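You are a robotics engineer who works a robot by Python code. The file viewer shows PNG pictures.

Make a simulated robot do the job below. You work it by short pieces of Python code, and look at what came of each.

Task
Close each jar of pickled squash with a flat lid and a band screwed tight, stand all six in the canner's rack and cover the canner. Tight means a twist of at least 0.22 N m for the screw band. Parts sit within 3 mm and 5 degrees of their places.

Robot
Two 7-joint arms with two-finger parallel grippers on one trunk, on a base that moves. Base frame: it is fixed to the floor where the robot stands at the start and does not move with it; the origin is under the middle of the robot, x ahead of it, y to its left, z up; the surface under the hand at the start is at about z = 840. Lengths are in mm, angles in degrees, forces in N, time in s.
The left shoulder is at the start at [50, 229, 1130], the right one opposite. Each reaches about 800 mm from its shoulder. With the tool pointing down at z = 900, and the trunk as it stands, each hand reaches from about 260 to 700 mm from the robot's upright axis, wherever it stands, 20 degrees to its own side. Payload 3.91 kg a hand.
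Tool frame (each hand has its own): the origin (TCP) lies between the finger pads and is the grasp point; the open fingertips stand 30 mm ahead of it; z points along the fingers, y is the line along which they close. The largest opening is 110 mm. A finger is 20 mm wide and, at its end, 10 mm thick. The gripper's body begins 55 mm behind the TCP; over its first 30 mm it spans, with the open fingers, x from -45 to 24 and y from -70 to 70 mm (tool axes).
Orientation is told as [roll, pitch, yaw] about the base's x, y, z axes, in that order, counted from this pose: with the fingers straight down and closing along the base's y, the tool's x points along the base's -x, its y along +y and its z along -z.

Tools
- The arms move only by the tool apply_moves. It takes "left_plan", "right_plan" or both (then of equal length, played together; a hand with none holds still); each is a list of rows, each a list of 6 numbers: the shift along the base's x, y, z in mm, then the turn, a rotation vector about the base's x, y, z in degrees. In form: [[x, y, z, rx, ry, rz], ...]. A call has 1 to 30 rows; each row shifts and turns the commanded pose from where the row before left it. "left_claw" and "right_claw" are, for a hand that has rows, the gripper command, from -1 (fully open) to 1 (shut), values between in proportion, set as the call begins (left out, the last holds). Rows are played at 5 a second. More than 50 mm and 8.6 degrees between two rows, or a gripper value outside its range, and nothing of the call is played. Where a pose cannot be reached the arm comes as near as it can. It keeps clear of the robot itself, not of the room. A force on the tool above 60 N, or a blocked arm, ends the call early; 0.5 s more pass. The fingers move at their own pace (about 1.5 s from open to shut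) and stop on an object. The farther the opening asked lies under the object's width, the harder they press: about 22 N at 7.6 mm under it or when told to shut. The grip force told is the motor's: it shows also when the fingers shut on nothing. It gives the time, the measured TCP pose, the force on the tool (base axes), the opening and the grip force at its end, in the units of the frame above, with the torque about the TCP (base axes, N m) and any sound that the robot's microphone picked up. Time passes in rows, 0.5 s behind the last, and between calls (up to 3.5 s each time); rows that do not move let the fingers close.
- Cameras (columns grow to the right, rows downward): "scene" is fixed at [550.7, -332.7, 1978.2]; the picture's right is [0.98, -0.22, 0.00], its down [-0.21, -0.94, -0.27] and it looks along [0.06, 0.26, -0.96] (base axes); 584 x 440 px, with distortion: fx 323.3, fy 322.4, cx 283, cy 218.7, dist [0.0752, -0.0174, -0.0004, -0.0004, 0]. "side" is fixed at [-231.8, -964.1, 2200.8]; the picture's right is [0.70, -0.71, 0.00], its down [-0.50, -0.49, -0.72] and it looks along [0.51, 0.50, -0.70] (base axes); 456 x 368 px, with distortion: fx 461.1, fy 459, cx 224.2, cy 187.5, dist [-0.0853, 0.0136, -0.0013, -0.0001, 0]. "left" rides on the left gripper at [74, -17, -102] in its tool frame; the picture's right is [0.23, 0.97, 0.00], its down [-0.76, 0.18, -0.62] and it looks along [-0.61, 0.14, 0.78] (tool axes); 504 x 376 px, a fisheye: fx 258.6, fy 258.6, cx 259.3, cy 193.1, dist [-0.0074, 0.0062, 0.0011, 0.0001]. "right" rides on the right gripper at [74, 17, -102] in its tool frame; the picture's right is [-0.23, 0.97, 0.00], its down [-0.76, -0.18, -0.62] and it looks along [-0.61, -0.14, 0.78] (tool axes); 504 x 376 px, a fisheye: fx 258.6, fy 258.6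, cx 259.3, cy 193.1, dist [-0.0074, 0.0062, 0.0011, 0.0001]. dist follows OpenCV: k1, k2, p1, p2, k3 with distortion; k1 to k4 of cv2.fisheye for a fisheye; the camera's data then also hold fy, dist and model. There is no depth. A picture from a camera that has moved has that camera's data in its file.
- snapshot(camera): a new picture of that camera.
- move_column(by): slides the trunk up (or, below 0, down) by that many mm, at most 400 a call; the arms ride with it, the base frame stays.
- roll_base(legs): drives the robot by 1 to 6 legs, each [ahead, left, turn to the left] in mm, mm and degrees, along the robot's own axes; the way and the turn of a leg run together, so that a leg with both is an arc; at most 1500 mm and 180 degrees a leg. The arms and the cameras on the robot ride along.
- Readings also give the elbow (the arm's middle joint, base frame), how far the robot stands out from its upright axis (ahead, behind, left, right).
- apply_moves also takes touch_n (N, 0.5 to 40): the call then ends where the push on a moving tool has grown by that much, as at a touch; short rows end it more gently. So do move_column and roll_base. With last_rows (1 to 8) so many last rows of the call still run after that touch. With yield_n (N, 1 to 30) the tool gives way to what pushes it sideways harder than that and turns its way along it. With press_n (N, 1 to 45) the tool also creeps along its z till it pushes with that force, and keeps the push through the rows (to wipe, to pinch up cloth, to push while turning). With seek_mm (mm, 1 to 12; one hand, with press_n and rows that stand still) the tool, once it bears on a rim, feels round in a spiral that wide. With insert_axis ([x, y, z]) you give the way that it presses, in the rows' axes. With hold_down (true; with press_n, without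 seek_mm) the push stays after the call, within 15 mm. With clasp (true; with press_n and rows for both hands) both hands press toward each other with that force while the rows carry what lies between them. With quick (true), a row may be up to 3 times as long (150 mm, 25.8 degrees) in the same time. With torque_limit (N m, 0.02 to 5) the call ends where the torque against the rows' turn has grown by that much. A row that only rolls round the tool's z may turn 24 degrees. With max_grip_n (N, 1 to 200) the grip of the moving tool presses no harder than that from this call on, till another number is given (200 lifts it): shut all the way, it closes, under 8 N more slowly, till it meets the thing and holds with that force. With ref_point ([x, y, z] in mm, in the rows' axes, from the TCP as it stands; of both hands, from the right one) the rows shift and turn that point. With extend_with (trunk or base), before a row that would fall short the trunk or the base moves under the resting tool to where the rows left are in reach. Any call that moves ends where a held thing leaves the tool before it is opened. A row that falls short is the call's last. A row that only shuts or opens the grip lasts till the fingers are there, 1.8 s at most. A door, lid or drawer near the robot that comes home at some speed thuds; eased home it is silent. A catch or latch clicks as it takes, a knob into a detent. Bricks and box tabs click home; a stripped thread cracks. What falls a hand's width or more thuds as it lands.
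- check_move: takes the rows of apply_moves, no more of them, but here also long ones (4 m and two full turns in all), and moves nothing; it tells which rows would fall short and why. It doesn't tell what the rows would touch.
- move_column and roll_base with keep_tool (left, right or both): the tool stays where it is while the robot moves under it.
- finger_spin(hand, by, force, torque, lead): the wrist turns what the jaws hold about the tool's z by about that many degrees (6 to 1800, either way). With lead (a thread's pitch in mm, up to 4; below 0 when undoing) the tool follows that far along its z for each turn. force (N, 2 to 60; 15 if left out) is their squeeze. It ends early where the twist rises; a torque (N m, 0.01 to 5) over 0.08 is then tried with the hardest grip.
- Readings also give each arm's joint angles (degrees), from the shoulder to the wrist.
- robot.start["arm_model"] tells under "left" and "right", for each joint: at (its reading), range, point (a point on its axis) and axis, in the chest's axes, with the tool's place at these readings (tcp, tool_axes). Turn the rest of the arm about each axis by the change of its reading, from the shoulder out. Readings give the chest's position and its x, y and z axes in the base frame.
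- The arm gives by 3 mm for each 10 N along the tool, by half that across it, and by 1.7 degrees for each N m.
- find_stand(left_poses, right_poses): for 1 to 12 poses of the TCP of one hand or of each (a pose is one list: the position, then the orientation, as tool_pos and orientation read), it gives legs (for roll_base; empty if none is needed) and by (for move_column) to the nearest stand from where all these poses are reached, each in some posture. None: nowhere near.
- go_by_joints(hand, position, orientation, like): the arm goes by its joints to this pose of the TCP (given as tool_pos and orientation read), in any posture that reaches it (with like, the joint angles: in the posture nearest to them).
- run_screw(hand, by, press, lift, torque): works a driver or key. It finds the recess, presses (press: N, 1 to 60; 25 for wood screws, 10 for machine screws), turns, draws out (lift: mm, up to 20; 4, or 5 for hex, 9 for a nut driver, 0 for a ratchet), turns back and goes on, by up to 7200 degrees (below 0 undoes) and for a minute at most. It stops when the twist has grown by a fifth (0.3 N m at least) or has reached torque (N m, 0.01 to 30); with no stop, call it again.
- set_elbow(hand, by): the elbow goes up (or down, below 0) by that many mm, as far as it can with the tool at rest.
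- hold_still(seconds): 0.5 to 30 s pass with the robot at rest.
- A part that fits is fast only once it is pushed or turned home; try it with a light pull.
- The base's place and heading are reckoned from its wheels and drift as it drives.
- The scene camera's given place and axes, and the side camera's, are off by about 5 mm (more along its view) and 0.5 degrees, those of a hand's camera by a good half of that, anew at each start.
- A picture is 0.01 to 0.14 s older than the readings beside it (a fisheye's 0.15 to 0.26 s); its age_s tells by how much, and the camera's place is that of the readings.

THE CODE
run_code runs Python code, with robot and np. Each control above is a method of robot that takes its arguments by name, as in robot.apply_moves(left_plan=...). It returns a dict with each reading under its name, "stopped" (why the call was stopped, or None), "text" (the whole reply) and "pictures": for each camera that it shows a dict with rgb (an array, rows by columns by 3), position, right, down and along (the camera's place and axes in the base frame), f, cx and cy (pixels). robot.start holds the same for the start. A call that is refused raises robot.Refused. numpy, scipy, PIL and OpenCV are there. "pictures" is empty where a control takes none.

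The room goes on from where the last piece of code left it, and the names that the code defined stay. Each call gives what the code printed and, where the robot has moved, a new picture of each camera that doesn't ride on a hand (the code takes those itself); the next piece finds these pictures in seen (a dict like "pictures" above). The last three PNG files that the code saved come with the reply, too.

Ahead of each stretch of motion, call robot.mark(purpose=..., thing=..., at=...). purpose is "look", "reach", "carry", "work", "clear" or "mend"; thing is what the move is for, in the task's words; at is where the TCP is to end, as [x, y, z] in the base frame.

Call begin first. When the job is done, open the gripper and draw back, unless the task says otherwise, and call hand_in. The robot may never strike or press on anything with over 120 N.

Request:
begin()

```text
The code runs in /workdir/runs/start0.
time: 0.0
left_tool_pos: [444.0, 82.9, 1140.3]
left_orientation: [0.0, 0.0, -0.1]
left_contact_force: [0.5, -0.6, 0.2]
left_torque: [0.01, 0.0, 0.0]
left_opening: 110.0
left_grasp_force: 0.0
left_joint angles: [106.5, 23.8, -75.5, 88.2, -74.5, 111.1, -110.8]
left_elbow: [330.0, 335.6, 1218.5]
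right_tool_pos: [387.4, -255.3, 1142.9]
right_orientation: [-0.1, -0.1, 0.0]
right_contact_force: [0.4, 0.5, 0.1]
right_torque: [0.0, -0.03, 0.02]
right_opening: 110.2
right_grasp_force: 0.1
right_joint angles: [-19.6, 137.0, 37.0, 107.2, -45.9, 84.8, -141.4]
right_elbow: [145.4, -431.3, 1344.8]
trunk travel left (down, up): [-350.0, 153.0]
robot x, y, heading: [2.0, 2.5, 0.2]
stands out: [490.0, 295.0, 403.0, 506.0]
chest position: [0.2, 0.6, 1129.0]
chest axes: [[1.0, 0.0, 0.0], [0.0, 1.0, 0.0], [0.0, 0.0, 1.0]]
at 0 s; pictures: scene, side
```

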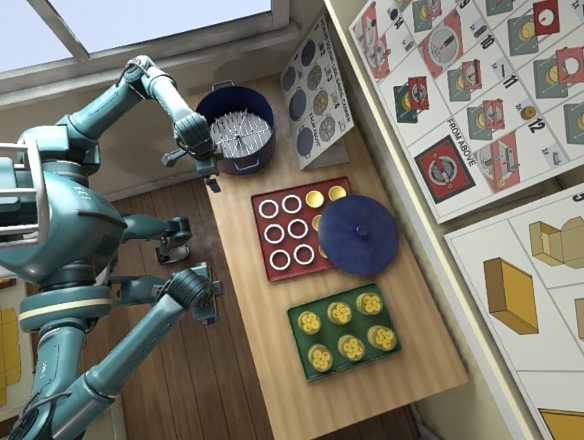

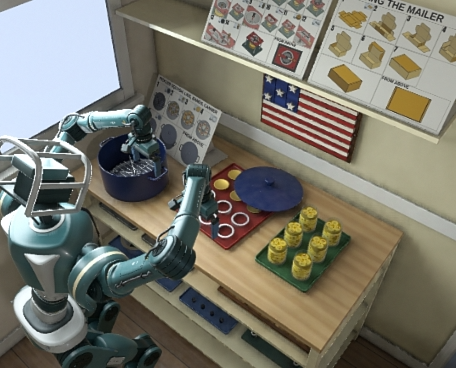

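```python
import cv2, numpy as np
from PIL import Image
print(robot.start.keys())
for k,v in robot.start.items():
    if k not in('pictures','text'): print(k,v)
for k,v in robot.start['pictures'].items():
    print(k,{a:b for a,b in v.items() if a!='rgb'})
def save(rgb,name,s=3,crop=None):
    im=rgb
    if crop: im=im[crop[1]:crop[3],crop[0]:crop[2]]
    im=cv2.resize(im,None,fx=s,fy=s,interpolation=cv2.INTER_CUBIC)
    Image.fromarray(im).save(name)
sc=robot.start['pictures']['scene']; sd=robot.start['pictures']['side']
save(sc['rgb'],'a.png',4,(180,0,480,240))
save(sc['rgb'],'b.png',5,(230,170,430,400))
save(sd['rgb'],'c.png',4,(80,60,380,310))
```

```text
dict_keys(['stopped', 'text', 'time', 'left_tool_pos', 'left_orientation', 'left_contact_force', 'left_torque', 'left_opening', 'left_grasp_force', 'left_joint angles', 'left_elbow', 'right_tool_pos', 'right_orientation', 'right_contact_force', 'right_torque', 'right_opening', 'right_grasp_force', 'right_joint angles', 'right_elbow', 'trunk travel left (down, up)', 'robot x, y, heading', 'stands out', 'chest position', 'chest axes', 'pictures', 'arm_model'])
stopped None
time 0.0
left_tool_pos [444.0, 82.9, 1140.3]
left_orientation [0.0, 0.0, -0.1]
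left_contact_force [0.5, -0.6, 0.2]
left_torque [0.01, 0.0, 0.0]
left_opening 110.0
left_grasp_force 0.0
left_joint angles [106.5, 23.8, -75.5, 88.2, -74.5, 111.1, -110.8]
left_elbow [330.0, 335.6, 1218.5]
right_tool_pos [387.4, -255.3, 1142.9]
right_orientation [-0.1, -0.1, 0.0]
right_contact_force [0.4, 0.5, 0.1]
right_torque [0.0, -0.03, 0.02]
right_opening 110.2
right_grasp_force 0.1
right_joint angles [-19.6, 137.0, 37.0, 107.2, -45.9, 84.8, -141.4]
right_elbow [145.4, -431.3, 1344.8]
trunk travel left (down, up) [-350.0, 153.0]
robot x, y, heading [2.0, 2.5, 0.2]
stands out [490.0, 295.0, 403.0, 506.0]
chest position [0.2, 0.6, 1129.0]
chest axes [[1.0, 0.0, 0.0], [0.0, 1.0, 0.0], [0.0, 0.0, 1.0]]
arm_model {'left': {'at': [106.51, 23.78, -75.46, 88.16, -74.54, 111.08, -110.77], 'range': [[-66.0, 170.0], [-23.0, 147.0], [-147.0, 147.0], [2.0, 144.0], [-164.0, 164.0], [-115.0, 115.0], [-172.0, 172.0]], 'point': [[50.0, 164.6, 0.0], [50.0, 229.0, 0.0], [131.6, 266.5, 24.2], [328.0, 336.3, 87.6], [377.1, 261.2, 127.2], [444.6, 83.2, 200.6], [444.6, 83.2, 145.6]], 'axis': [[0.0, -1.0, 0.0], [-0.2842, 0.0, 0.9588], [-0.8773, -0.4033, -0.26], [0.3721, -0.2297, -0.8993], [-0.3309, 0.8724, -0.3598], [0.935, 0.3546, -0.0001], [0.0, 0.0001, 1.0]], 'slides': [False, False, False, False, False, False, False], 'tcp': [444.6, 83.2, 10.6], 'tool_axes': [[-1.0, 0.0, 0.0], [0.0, 1.0, -0.0001], [0.0, -0.0001, -1.0]]}, 'right': {'at': [-19.64, 137.02, 36.99, 107.15, -45.89, 84.8, -141.38], 'range': [[-66.0, 170.0], [-23.0, 147.0], [-147.0, 147.0], [2.0, 144.0], [-164.0, 164.0], [-115.0, 115.0], [-172.0, 172.0]], 'point': [[50.0, -164.6, 0.0], [50.0, -229.0, 0.0], [72.9, -292.4, 64.1], [144.0, -431.5, 216.0], [228.7, -382.3, 221.1], [387.4, -255.5, 202.6], [387.4, -255.5, 147.6]], 'axis':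 [[0.0, -1.0, 0.0], [-0.9418, 0.0, 0.3361], [0.2459, -0.6818, 0.689], [-0.3836, 0.5843, 0.7151], [0.778, 0.6217, -0.0906], [-0.6242, 0.7812, 0.0001], [0.0, 0.0002, -1.0]], 'slides': [False, False, False, False, False, False, False], 'tcp': [387.4, -255.4, 12.6], 'tool_axes': [[-1.0, 0.0, 0.0], [0.0, 1.0, 0.0002], [0.0, 0.0002, -1.0]]}}
scene {'position': array([ 550.7, -332.7, 1978.2]), 'right': array([ 0.9757, -0.2193,  0.    ]), 'down': array([-0.2113, -0.9402, -0.2673]), 'along': array([ 0.0586,  0.2608, -0.9636]), 'f': 323.3, 'cx': 283.0, 'cy': 218.7, 'fy': 322.4, 'dist': array([ 0.0752, -0.0174, -0.0004, -0.0004,  0.    ]), 'model': 'radial', 'age_s': 0.031}
right {'position': array([ 312.6, -239.1, 1246. ]), 'right': array([ 2.264e-01,  9.741e-01, -4.000e-04]), 'down': array([ 0.7616, -0.1769,  0.6233]), 'along': array([ 0.6072, -0.1413, -0.7819]), 'f': 258.6, 'cx': 259.3, 'cy': 193.1, 'fy': 258.6, 'dist': array([-0.0074,  0.0062,  0.0011,  0.0001]), 'model': 'fisheye', 'age_s': 0.209}
left {'position': array([ 370.2,   66.1, 1242.1]), 'right': array([-2.272e-01,  9.738e-01, -5.000e-04]), 'down': array([0.7618, 0.178 , 0.6229]), 'along': array([ 0.6067,  0.1411, -0.7823]), 'f': 258.6, 'cx': 259.3, 'cy': 193.1, 'fy': 258.6, 'dist': array([-0.0074,  0.0062,  0.0011,  0.0001]), 'model': 'fisheye', 'age_s': 0.187}
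side {'position': array([-231.8, -964.1, 2200.8]), 'right': array([ 0.703 , -0.7112,  0.    ]), 'down': array([-0.4966, -0.4909, -0.7158]), 'along': array([ 0.5091,  0.5032, -0.6983]), 'f': 461.1, 'cx': 224.2, 'cy': 187.5, 'fy': 459.0, 'dist': array([-0.0853,  0.0136, -0.0013, -0.0001,  0.    ]), 'model': 'radial', 'age_s': 0.042}
at 0 s; pictures: a.png, b.png, c.png
```

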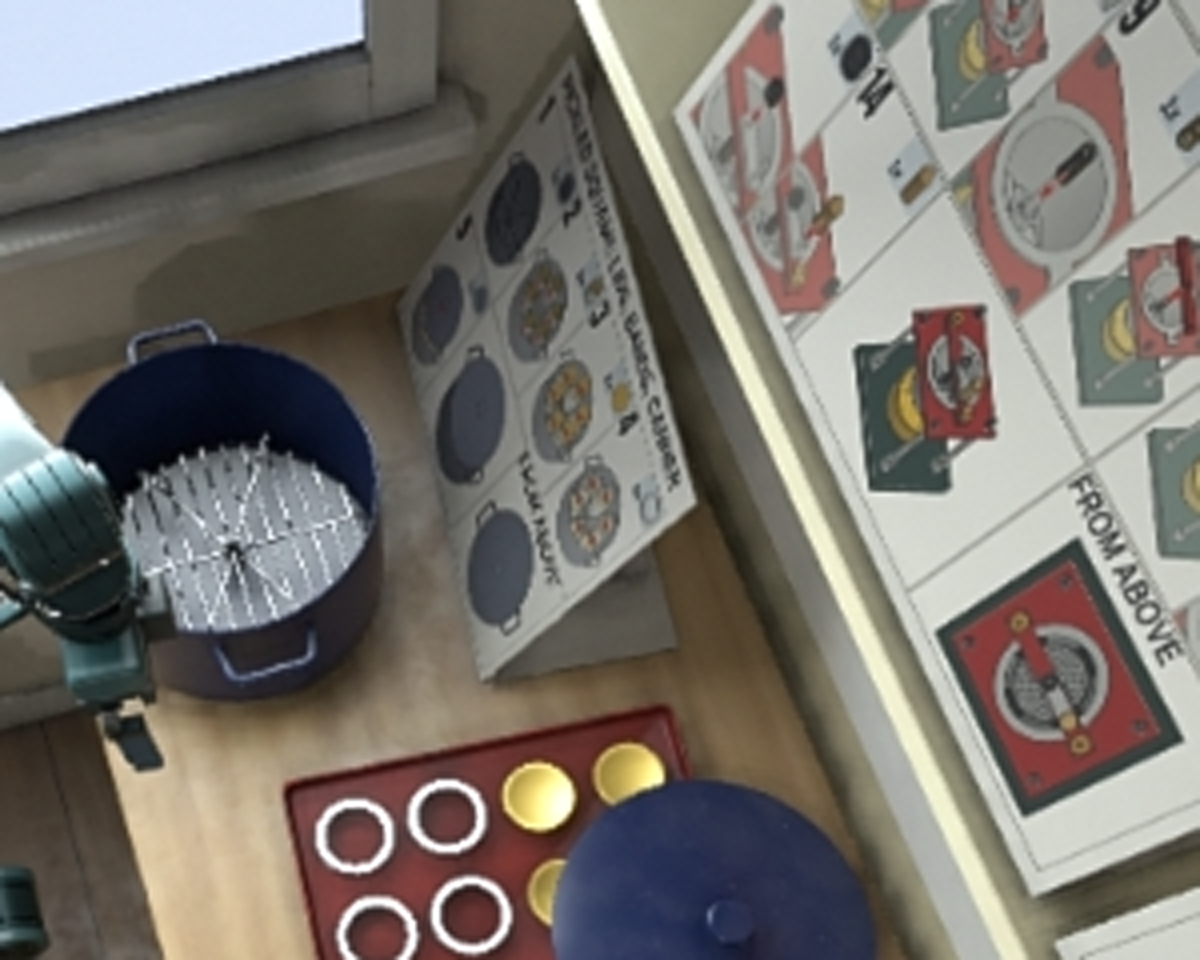

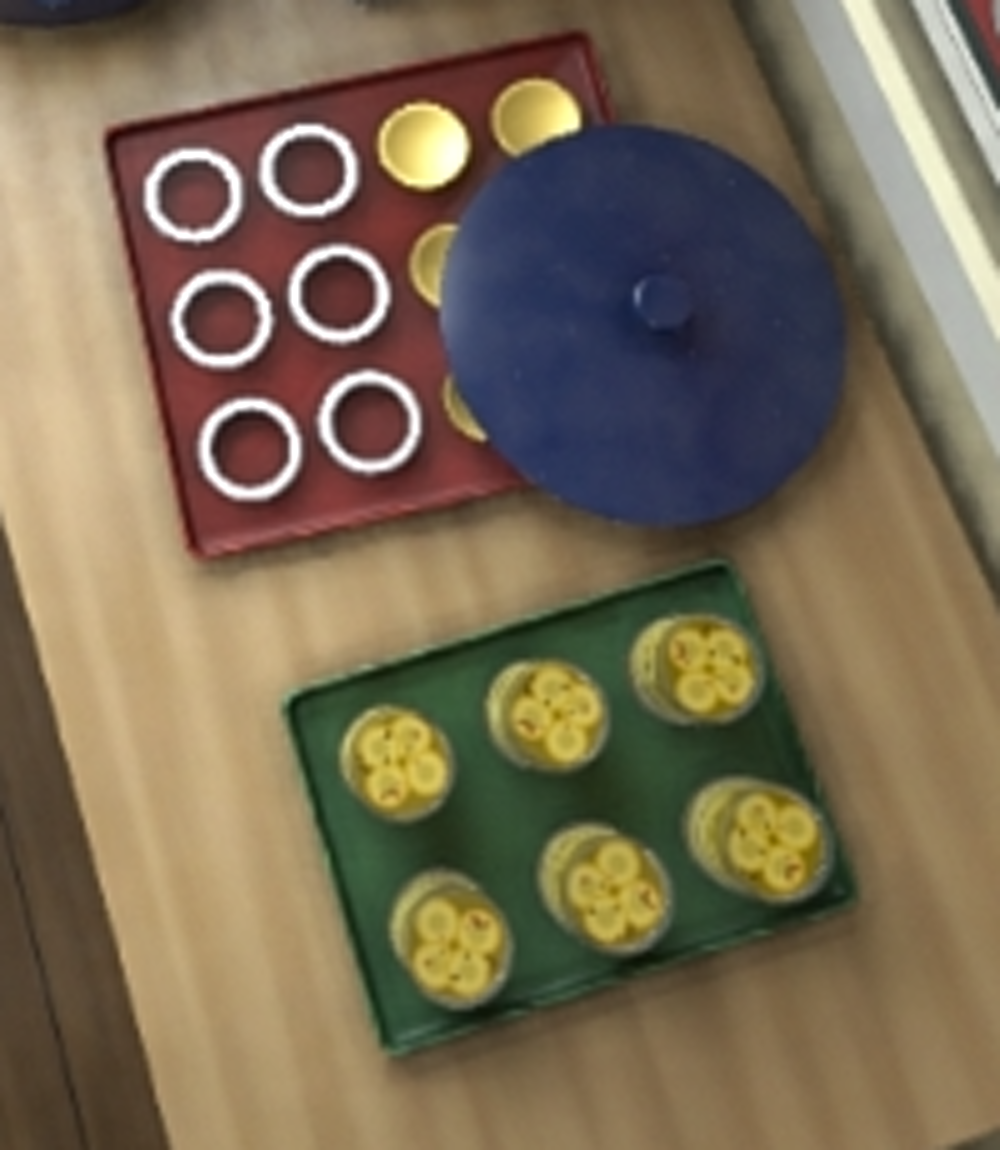

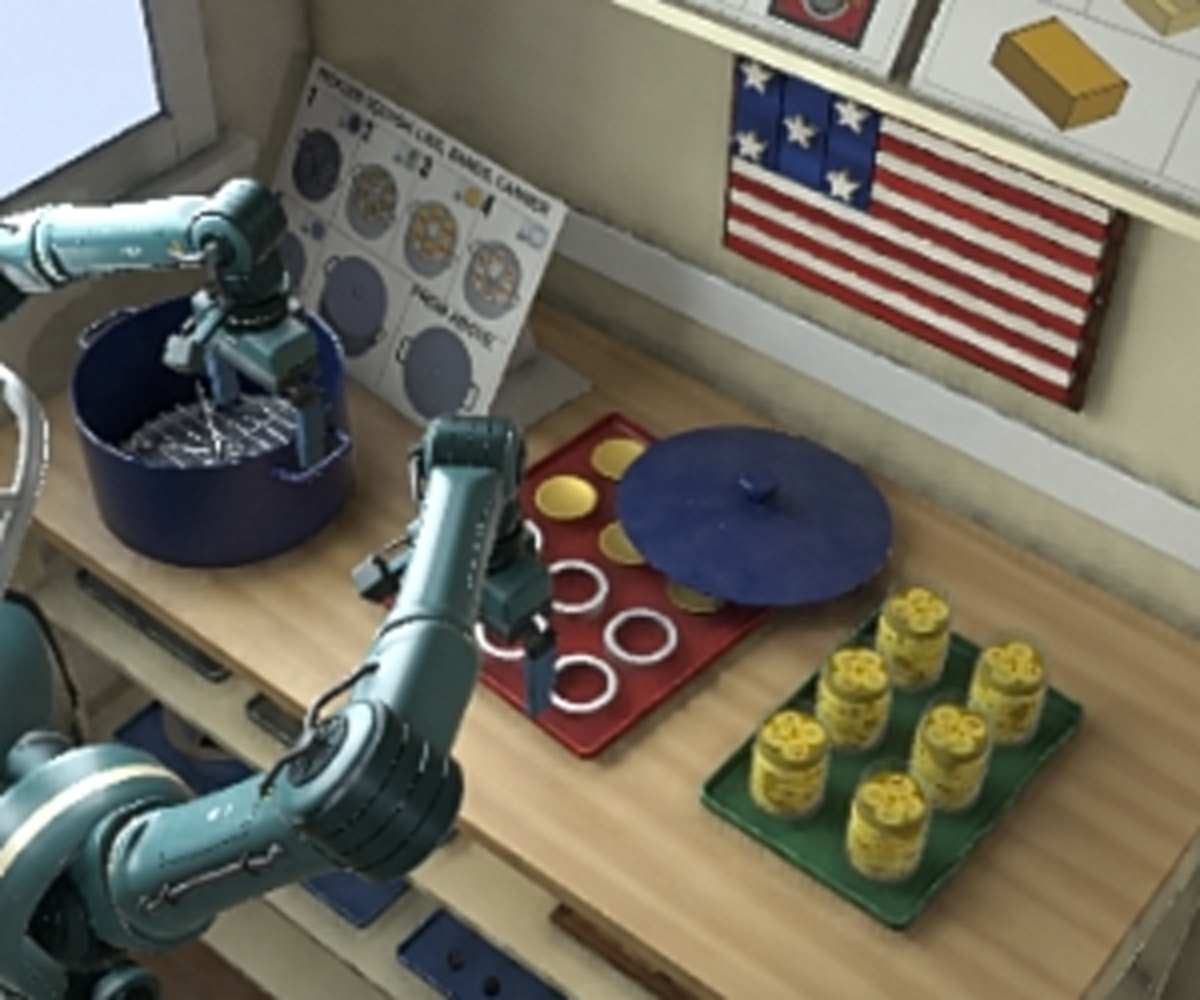

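```python
L0=robot.start['pictures']['left']; R0=robot.start['pictures']['right']
save(L0['rgb'],'a.png',2.5)
save(R0['rgb'],'b.png',2.5)
# card rectification
src=np.float32([[317,58],[568,205],[480,440],[235,290]])/4+np.float32([80,60])
dst=np.float32([[0,0],[1000,0],[1000,750],[0,750]])
H=cv2.getPerspectiveTransform(src,dst)
a=cv2.warpPerspective(sd['rgb'],H,(1000,750),flags=cv2.INTER_CUBIC)
src=np.float32([[573,55],[697,505],[482,680],[397,305]])/4+np.float32([180,0])
H=cv2.getPerspectiveTransform(src,dst)
b=cv2.warpPerspective(sc['rgb'],H,(1000,750),flags=cv2.INTER_CUBIC)
Image.fromarray(np.vstack([a,b])).save('c.png')
```

```text
at 0 s; pictures: a.png, b.png, c.png
```

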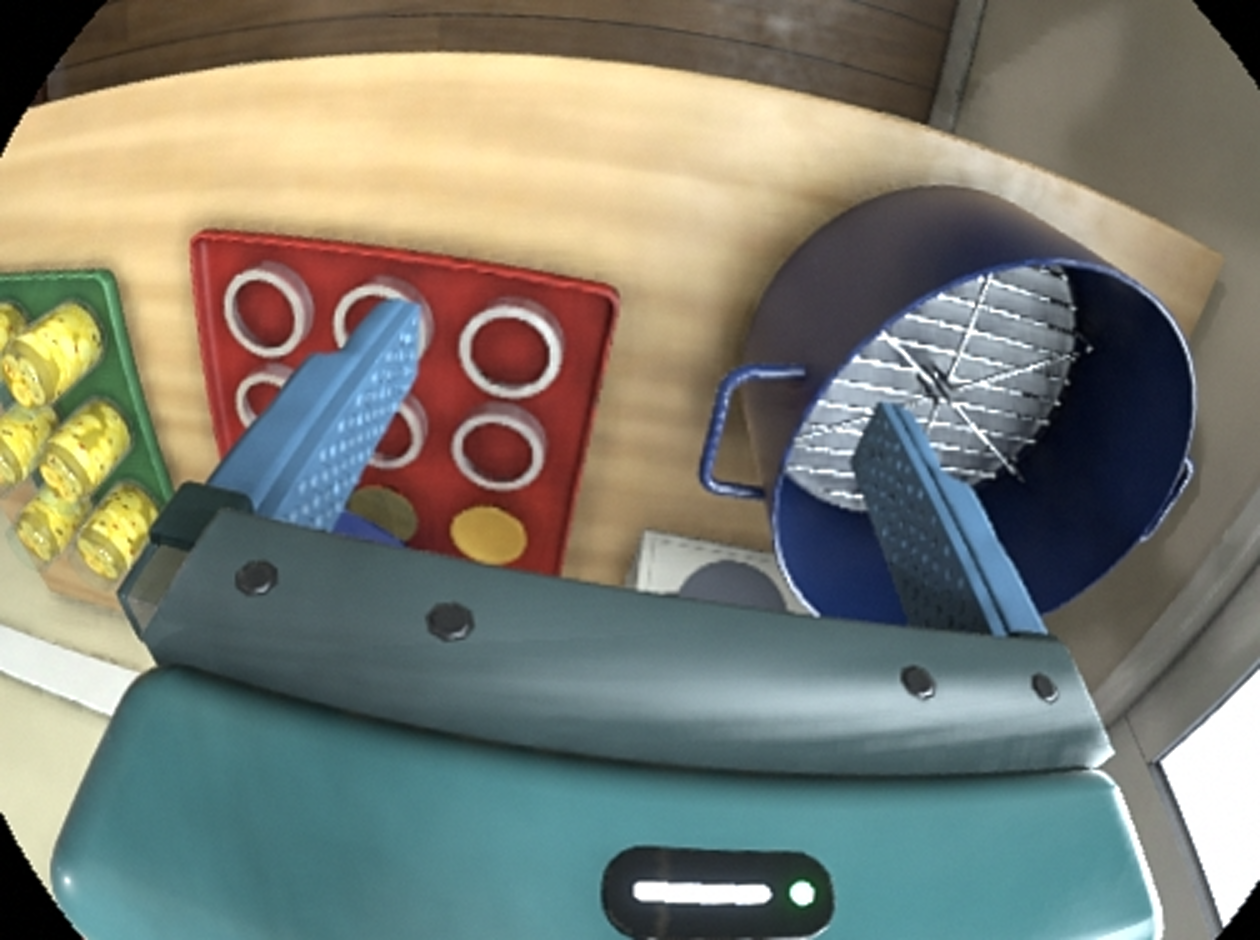

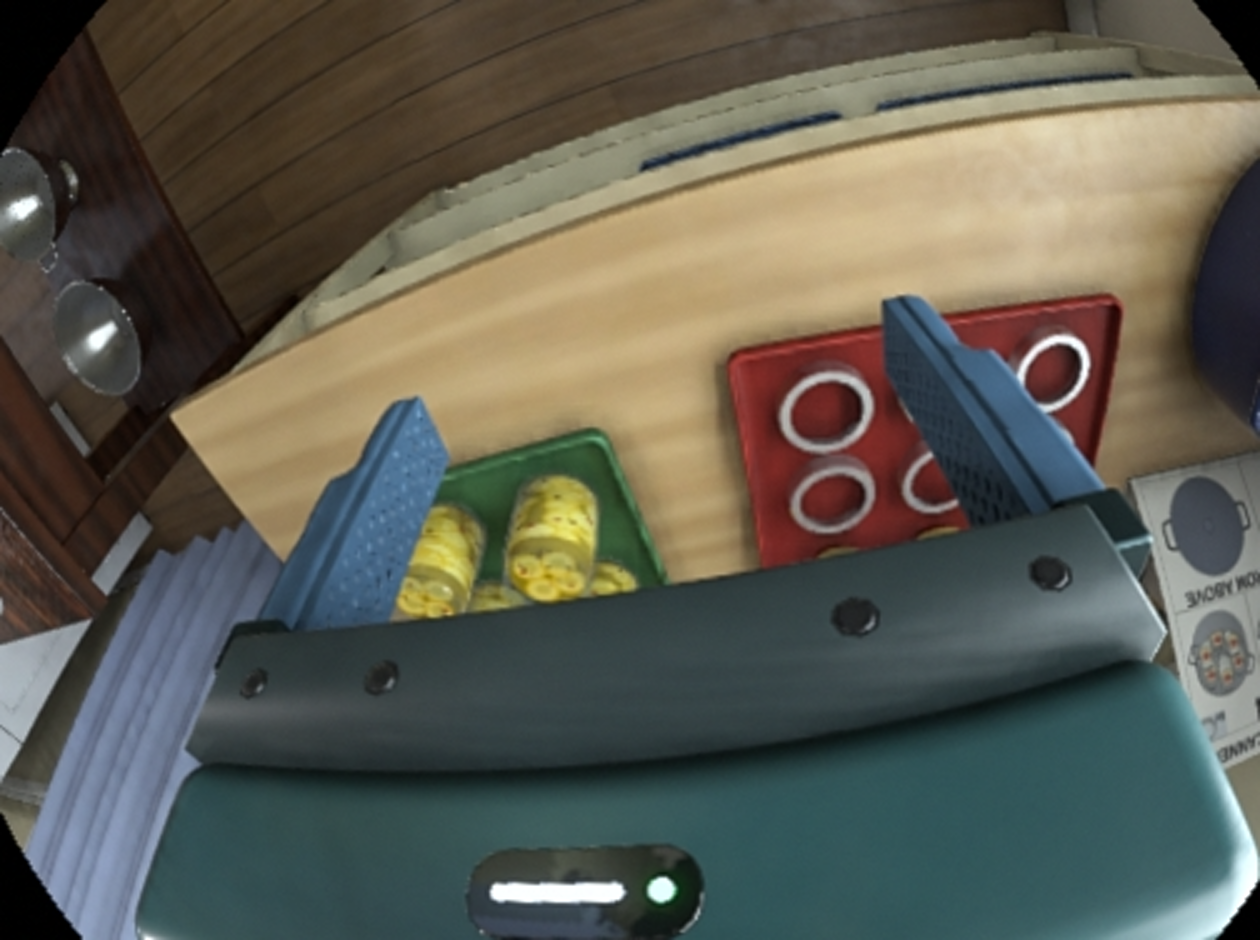

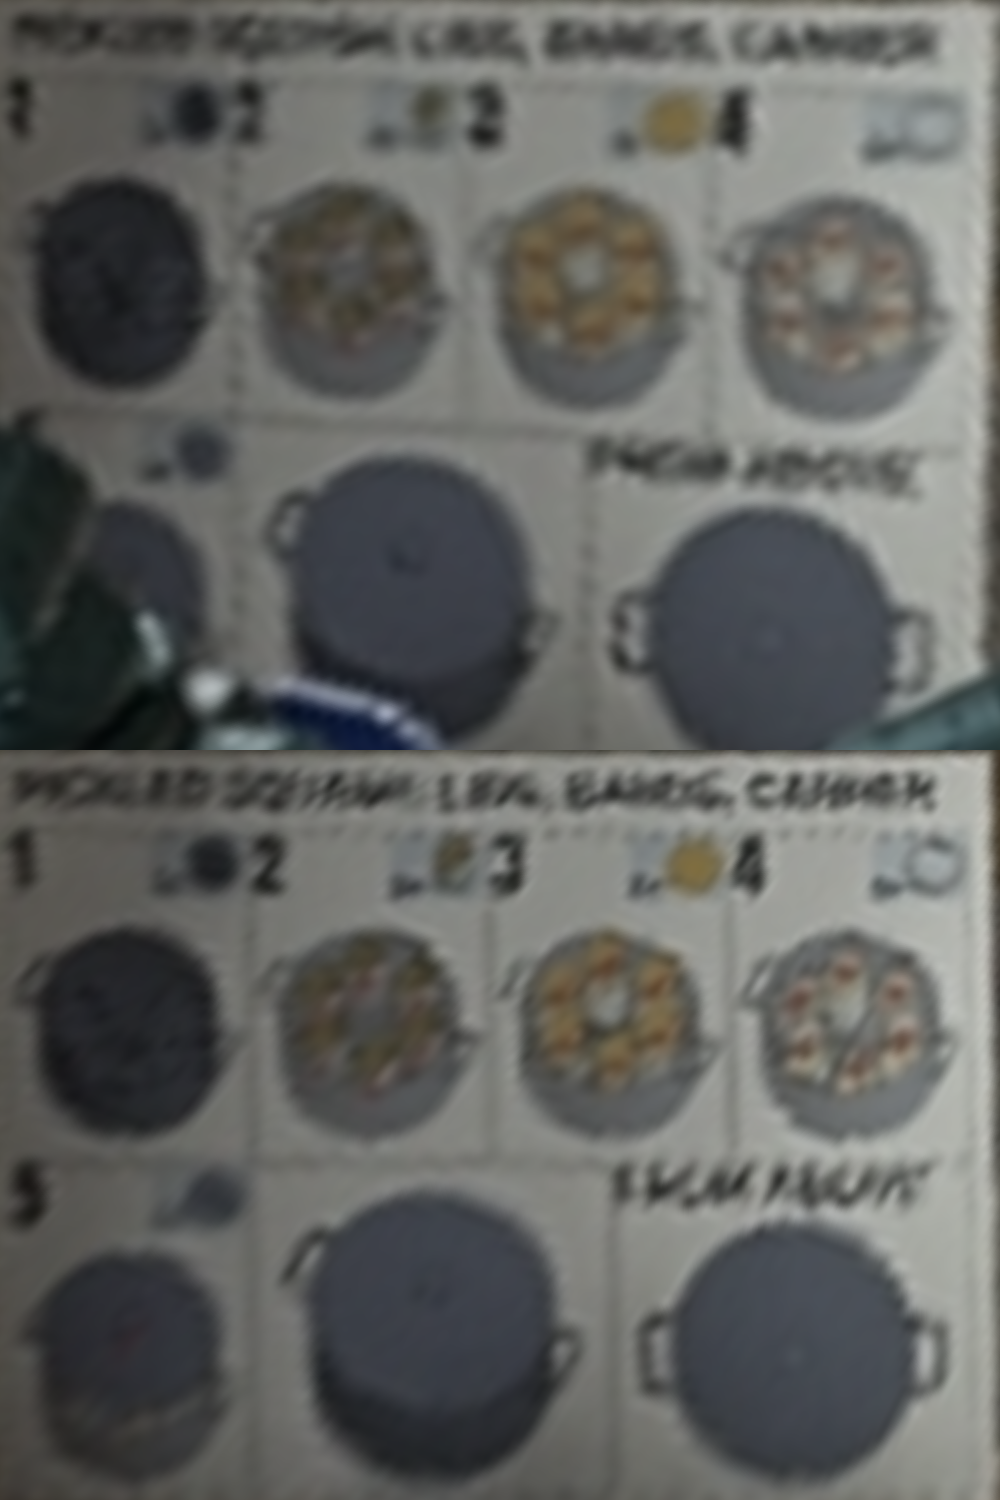

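```python
from scipy.spatial.transform import Rotation as Rot
from scipy.optimize import least_squares
def Kof(c): return np.array([[c['f'],0,c['cx']],[0,c['fy'],c['cy']],[0,0,1.]])
def Rof(c):
    R=np.array([c['right'],c['down'],c['along']],float)
    u,s,vt=np.linalg.svd(R); return u@vt
def proj(c,P):
    P=np.asarray(P,float); sh=P.shape[:-1]
    X=(P.reshape(-1,3)-c['position'])@Rof(c).T
    d=np.asarray(c['dist'],float)
    if c['model']=='fisheye':
        r=np.hypot(X[:,0],X[:,1]); th=np.arctan2(r,X[:,2])
        td=th*(1+d[0]*th**2+d[1]*th**4+d[2]*th**6+d[3]*th**8)
        s=td/np.maximum(r,1e-9); x=X[:,0]*s; y=X[:,1]*s
    else:
        a=X[:,0]/X[:,2]; b=X[:,1]/X[:,2]; r2=a*a+b*b
        k=1+d[0]*r2+d[1]*r2**2+d[4]*r2**3
        x=a*k+2*d[2]*a*b+d[3]*(r2+2*a*a); y=b*k+d[2]*(r2+2*b*b)+2*d[3]*a*b
    return np.stack([c['f']*x+c['cx'],c['fy']*y+c['cy']],-1).reshape(sh+(2,))
def ray(c,uv):
    uv=np.asarray(uv,float).reshape(-1,2); d=np.asarray(c['dist'],float)
    if c['model']=='fisheye':
        x=(uv[:,0]-c['cx'])/c['f']; y=(uv[:,1]-c['cy'])/c['fy']; td=np.hypot(x,y); th=td.copy()
        for i in range(20): th=td/(1+d[0]*th**2+d[1]*th**4+d[2]*th**6+d[3]*th**8)
        s=np.sin(th)/np.maximum(td,1e-9); X=np.stack([x*s,y*s,np.cos(th)],-1)
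    else:
        n=cv2.undistortPoints(uv.reshape(-1,1,2),Kof(c),d).reshape(-1,2)
        X=np.c_[n,np.ones(len(n))]; X/=np.linalg.norm(X,axis=1)[:,None]
    return X@Rof(c)
def back(c,uv,z):
    r=ray(c,uv); t=(z-c['position'][2])/r[:,2]
    return c['position']+r*t[:,None]
def tri(obs):
    A=np.zeros((3,3)); b=np.zeros(3)
    for c,uv in obs:
        r=ray(c,uv)[0]; M=np.eye(3)-np.outer(r,r); A+=M; b+=M@c['position']
    P=np.linalg.solve(A,b)
    return P,[np.round(proj(c,P)-np.array(uv),1) for c,uv in obs]
def ortho(c,z,xr,yr,s=1.0,grid=50,img=None):
    # picture: up=+x, left=+y ; s px per mm
    xs=np.arange(xr[1],xr[0],-1/s); ys=np.arange(yr[1],yr[0],-1/s)
    X,Y=np.meshgrid(xs,ys,indexing='ij')
    uv=proj(c,np.stack([X,Y,np.full_like(X,z)],-1)).astype(np.float32)
    im=cv2.remap(c['rgb'] if img is None else img,uv[...,0],uv[...,1],cv2.INTER_CUBIC)
    im=np.ascontiguousarray(np.clip(im,0,255).astype(np.uint8))
    if grid:
        for x in np.arange(np.ceil(xr[0]/grid)*grid,xr[1],grid):
            r=int(round((xr[1]-x)*s)); cv2.putText(im,str(int(x)),(2,r-2),0,0.4,(0,255,255),1)
            for y in np.arange(np.ceil(yr[0]/grid)*grid,yr[1],grid):
                q=int(round((yr[1]-y)*s)); cv2.drawMarker(im,(q,r),(0,255,255),cv2.MARKER_CROSS,5,1)
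        for y in np.arange(np.ceil(yr[0]/grid)*grid,yr[1],grid):
            q=int(round((yr[1]-y)*s)); cv2.putText(im,str(int(y)),(q-12,12),0,0.4,(0,255,255),1)
    return im
def snap(cam,n=1):
    ims=[]
    for i in range(n):
        r=robot.snapshot(camera=cam); c=r['pictures'][cam]; ims.append(c['rgb'].astype(float))
    c=dict(c); c['rgb']=np.clip(np.mean(ims,0)+.5,0,255).astype(np.uint8); return c
S0=snap('scene',4); D0=snap('side',4); L0=snap('left',3); R0=snap('right',3)
Image.fromarray(ortho(S0,840,(300,1100),(-900,600),1.0)).save('a.png')
Image.fromarray(ortho(D0,840,(300,1100),(-900,600),1.0)).save('b.png')
Image.fromarray(np.vstack([ortho(L0,840,(300,900),(-900,600),1.0),ortho(R0,840,(300,900),(-900,600),1.0)])).save('c.png')
```

```text
at 0 s; pictures: a.png, b.png, c.png
```

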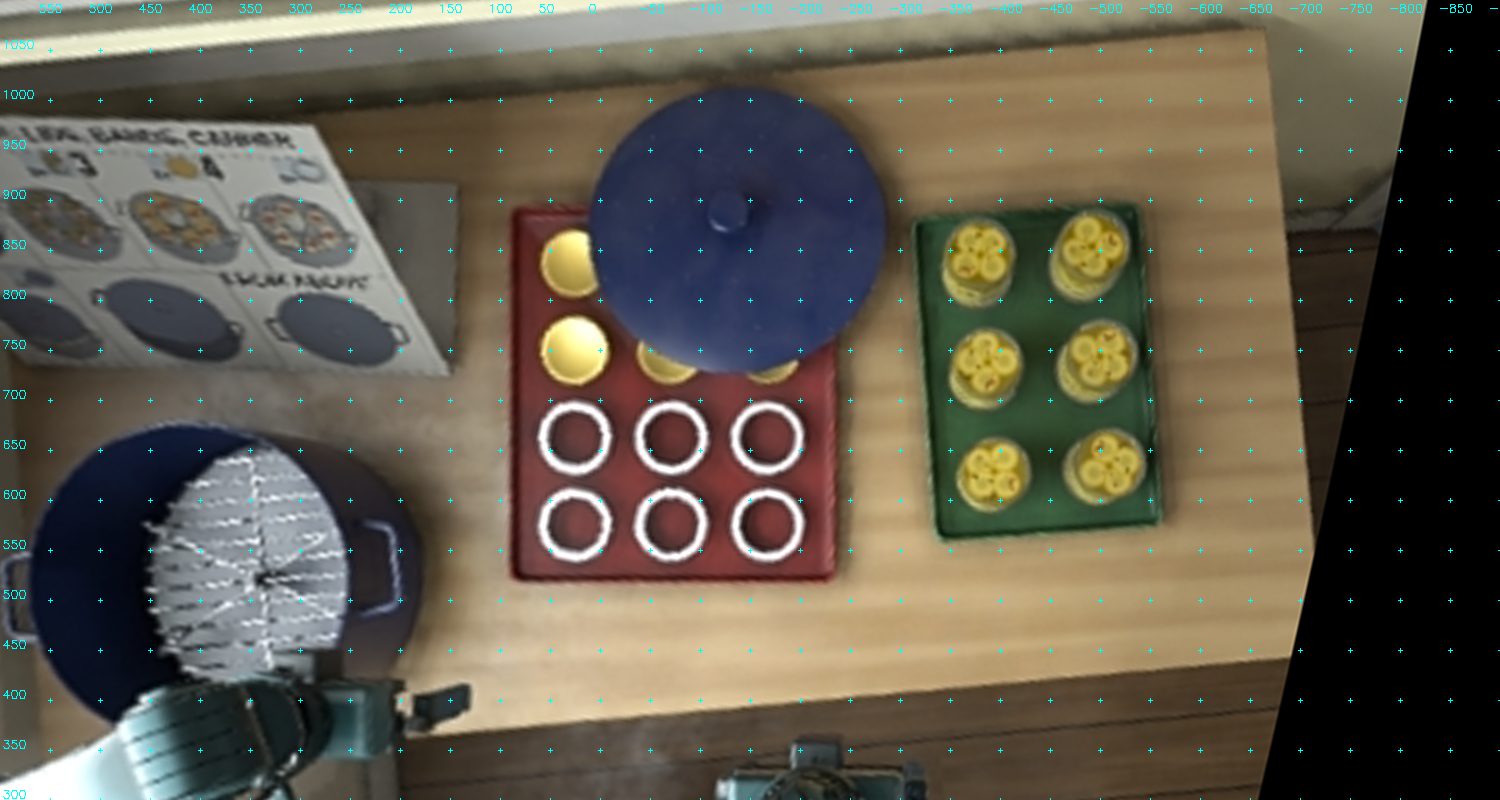

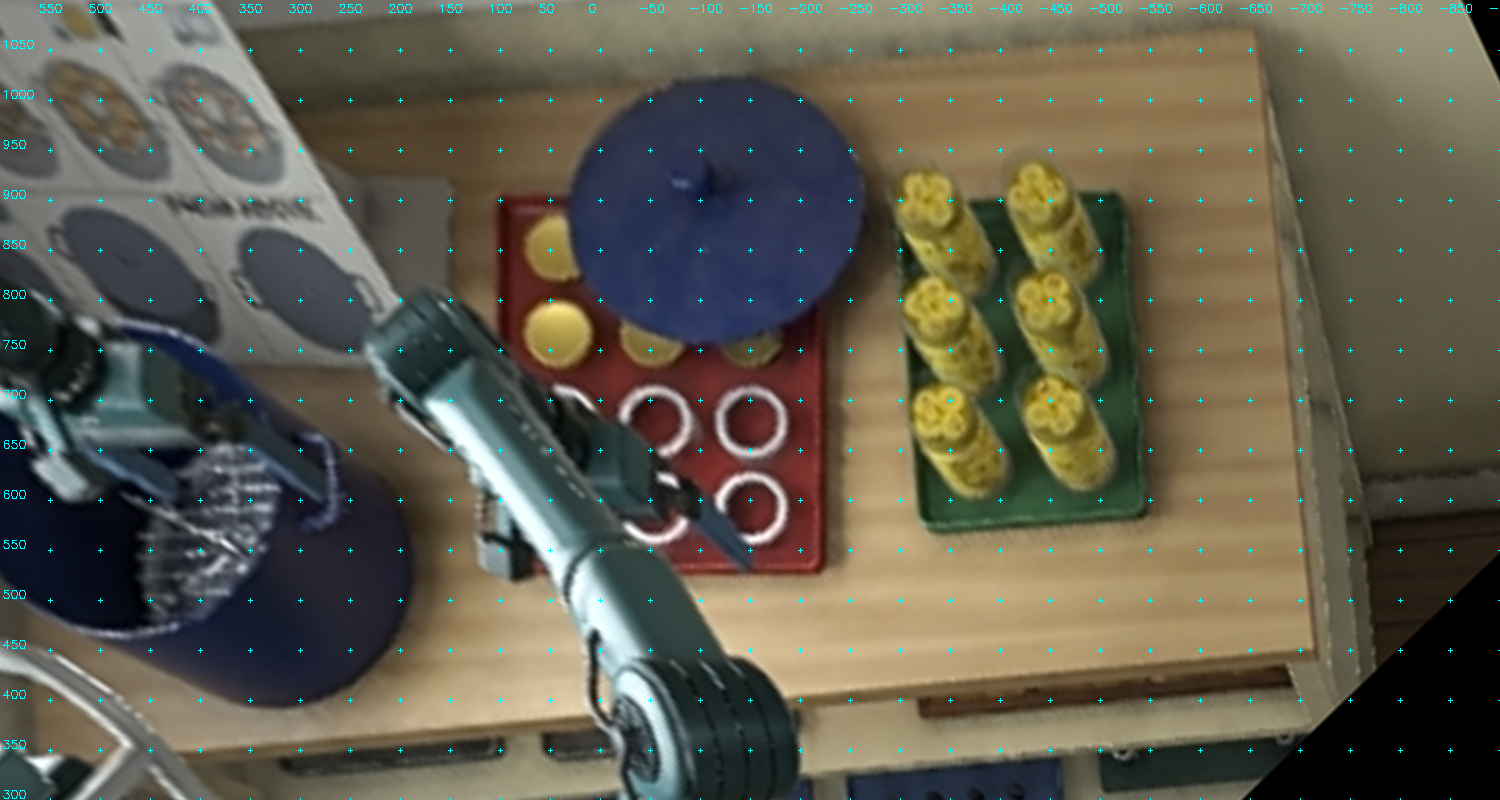

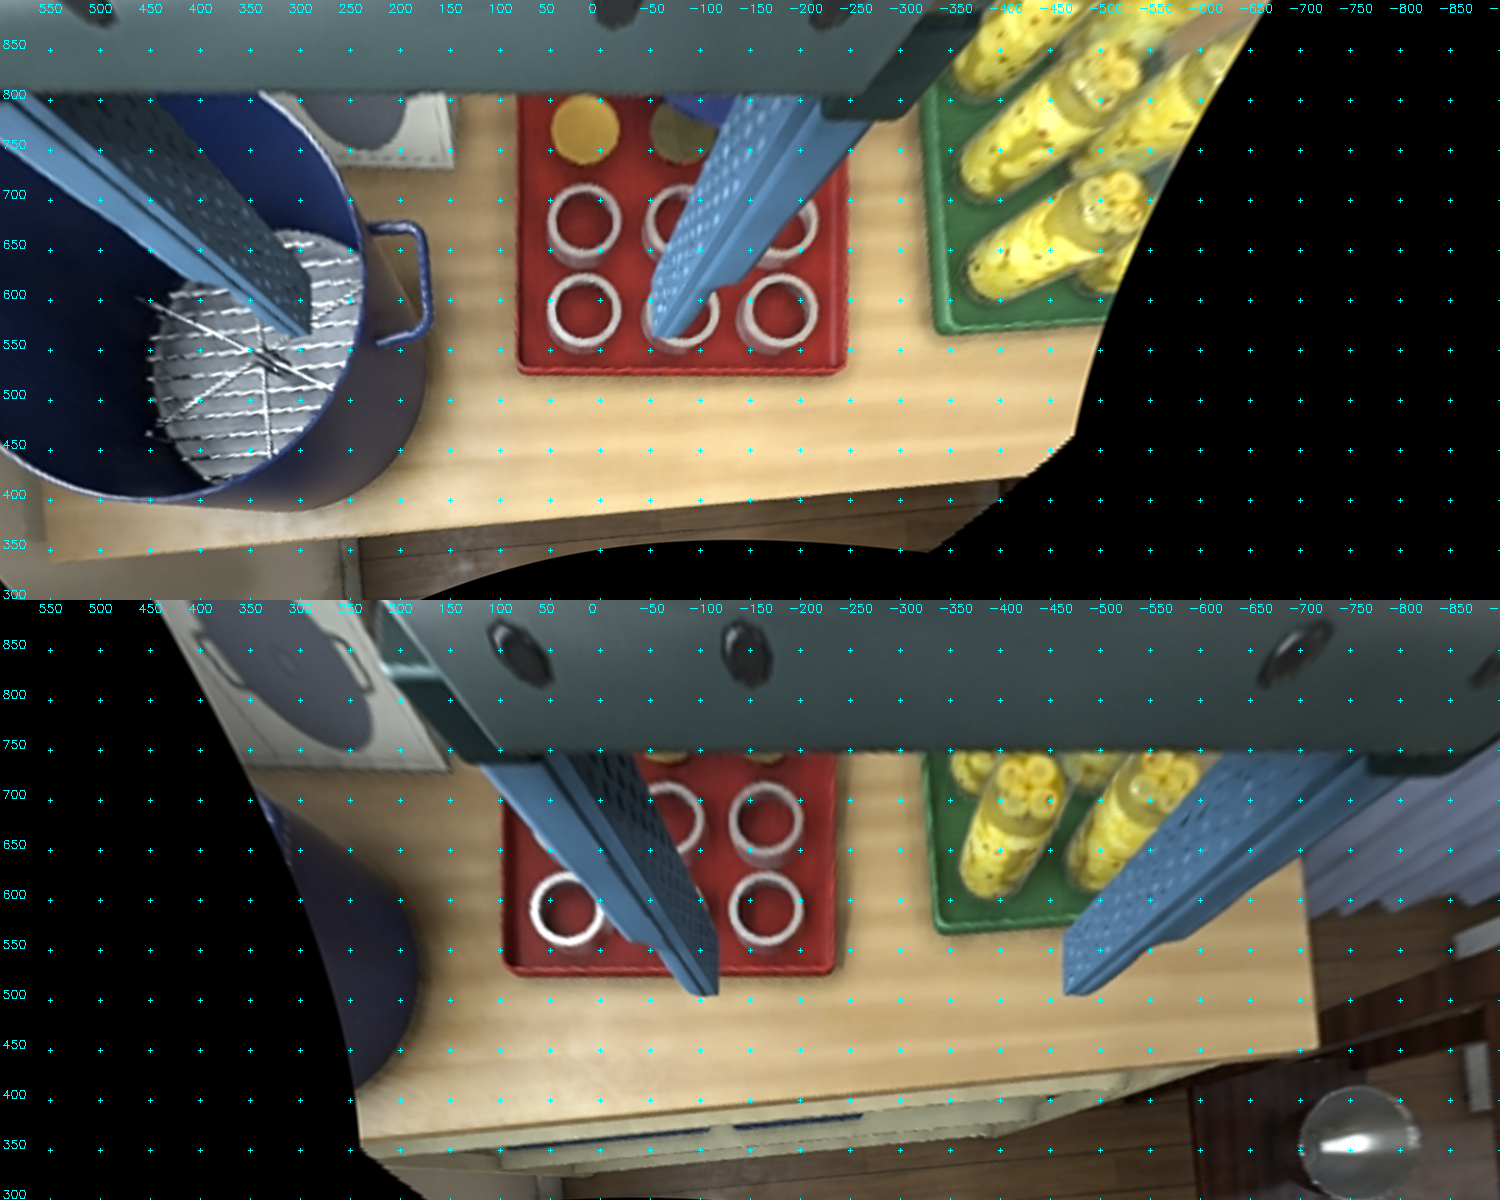

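```python
def gam(im,g=0.6): return (255*(im/255.)**g).astype(np.uint8)
save(gam(D0['rgb']),'a.png',4,(0,150,380,368))
save(gam(S0['rgb']),'b.png',4,(0,100,300,440))
a=cv2.resize(L0['rgb'][90:240,70:260],None,fx=7,fy=7,interpolation=cv2.INTER_CUBIC)
Image.fromarray(a).save('c.png')
```

```text
at 0 s; pictures: a.png, b.png, c.png
```

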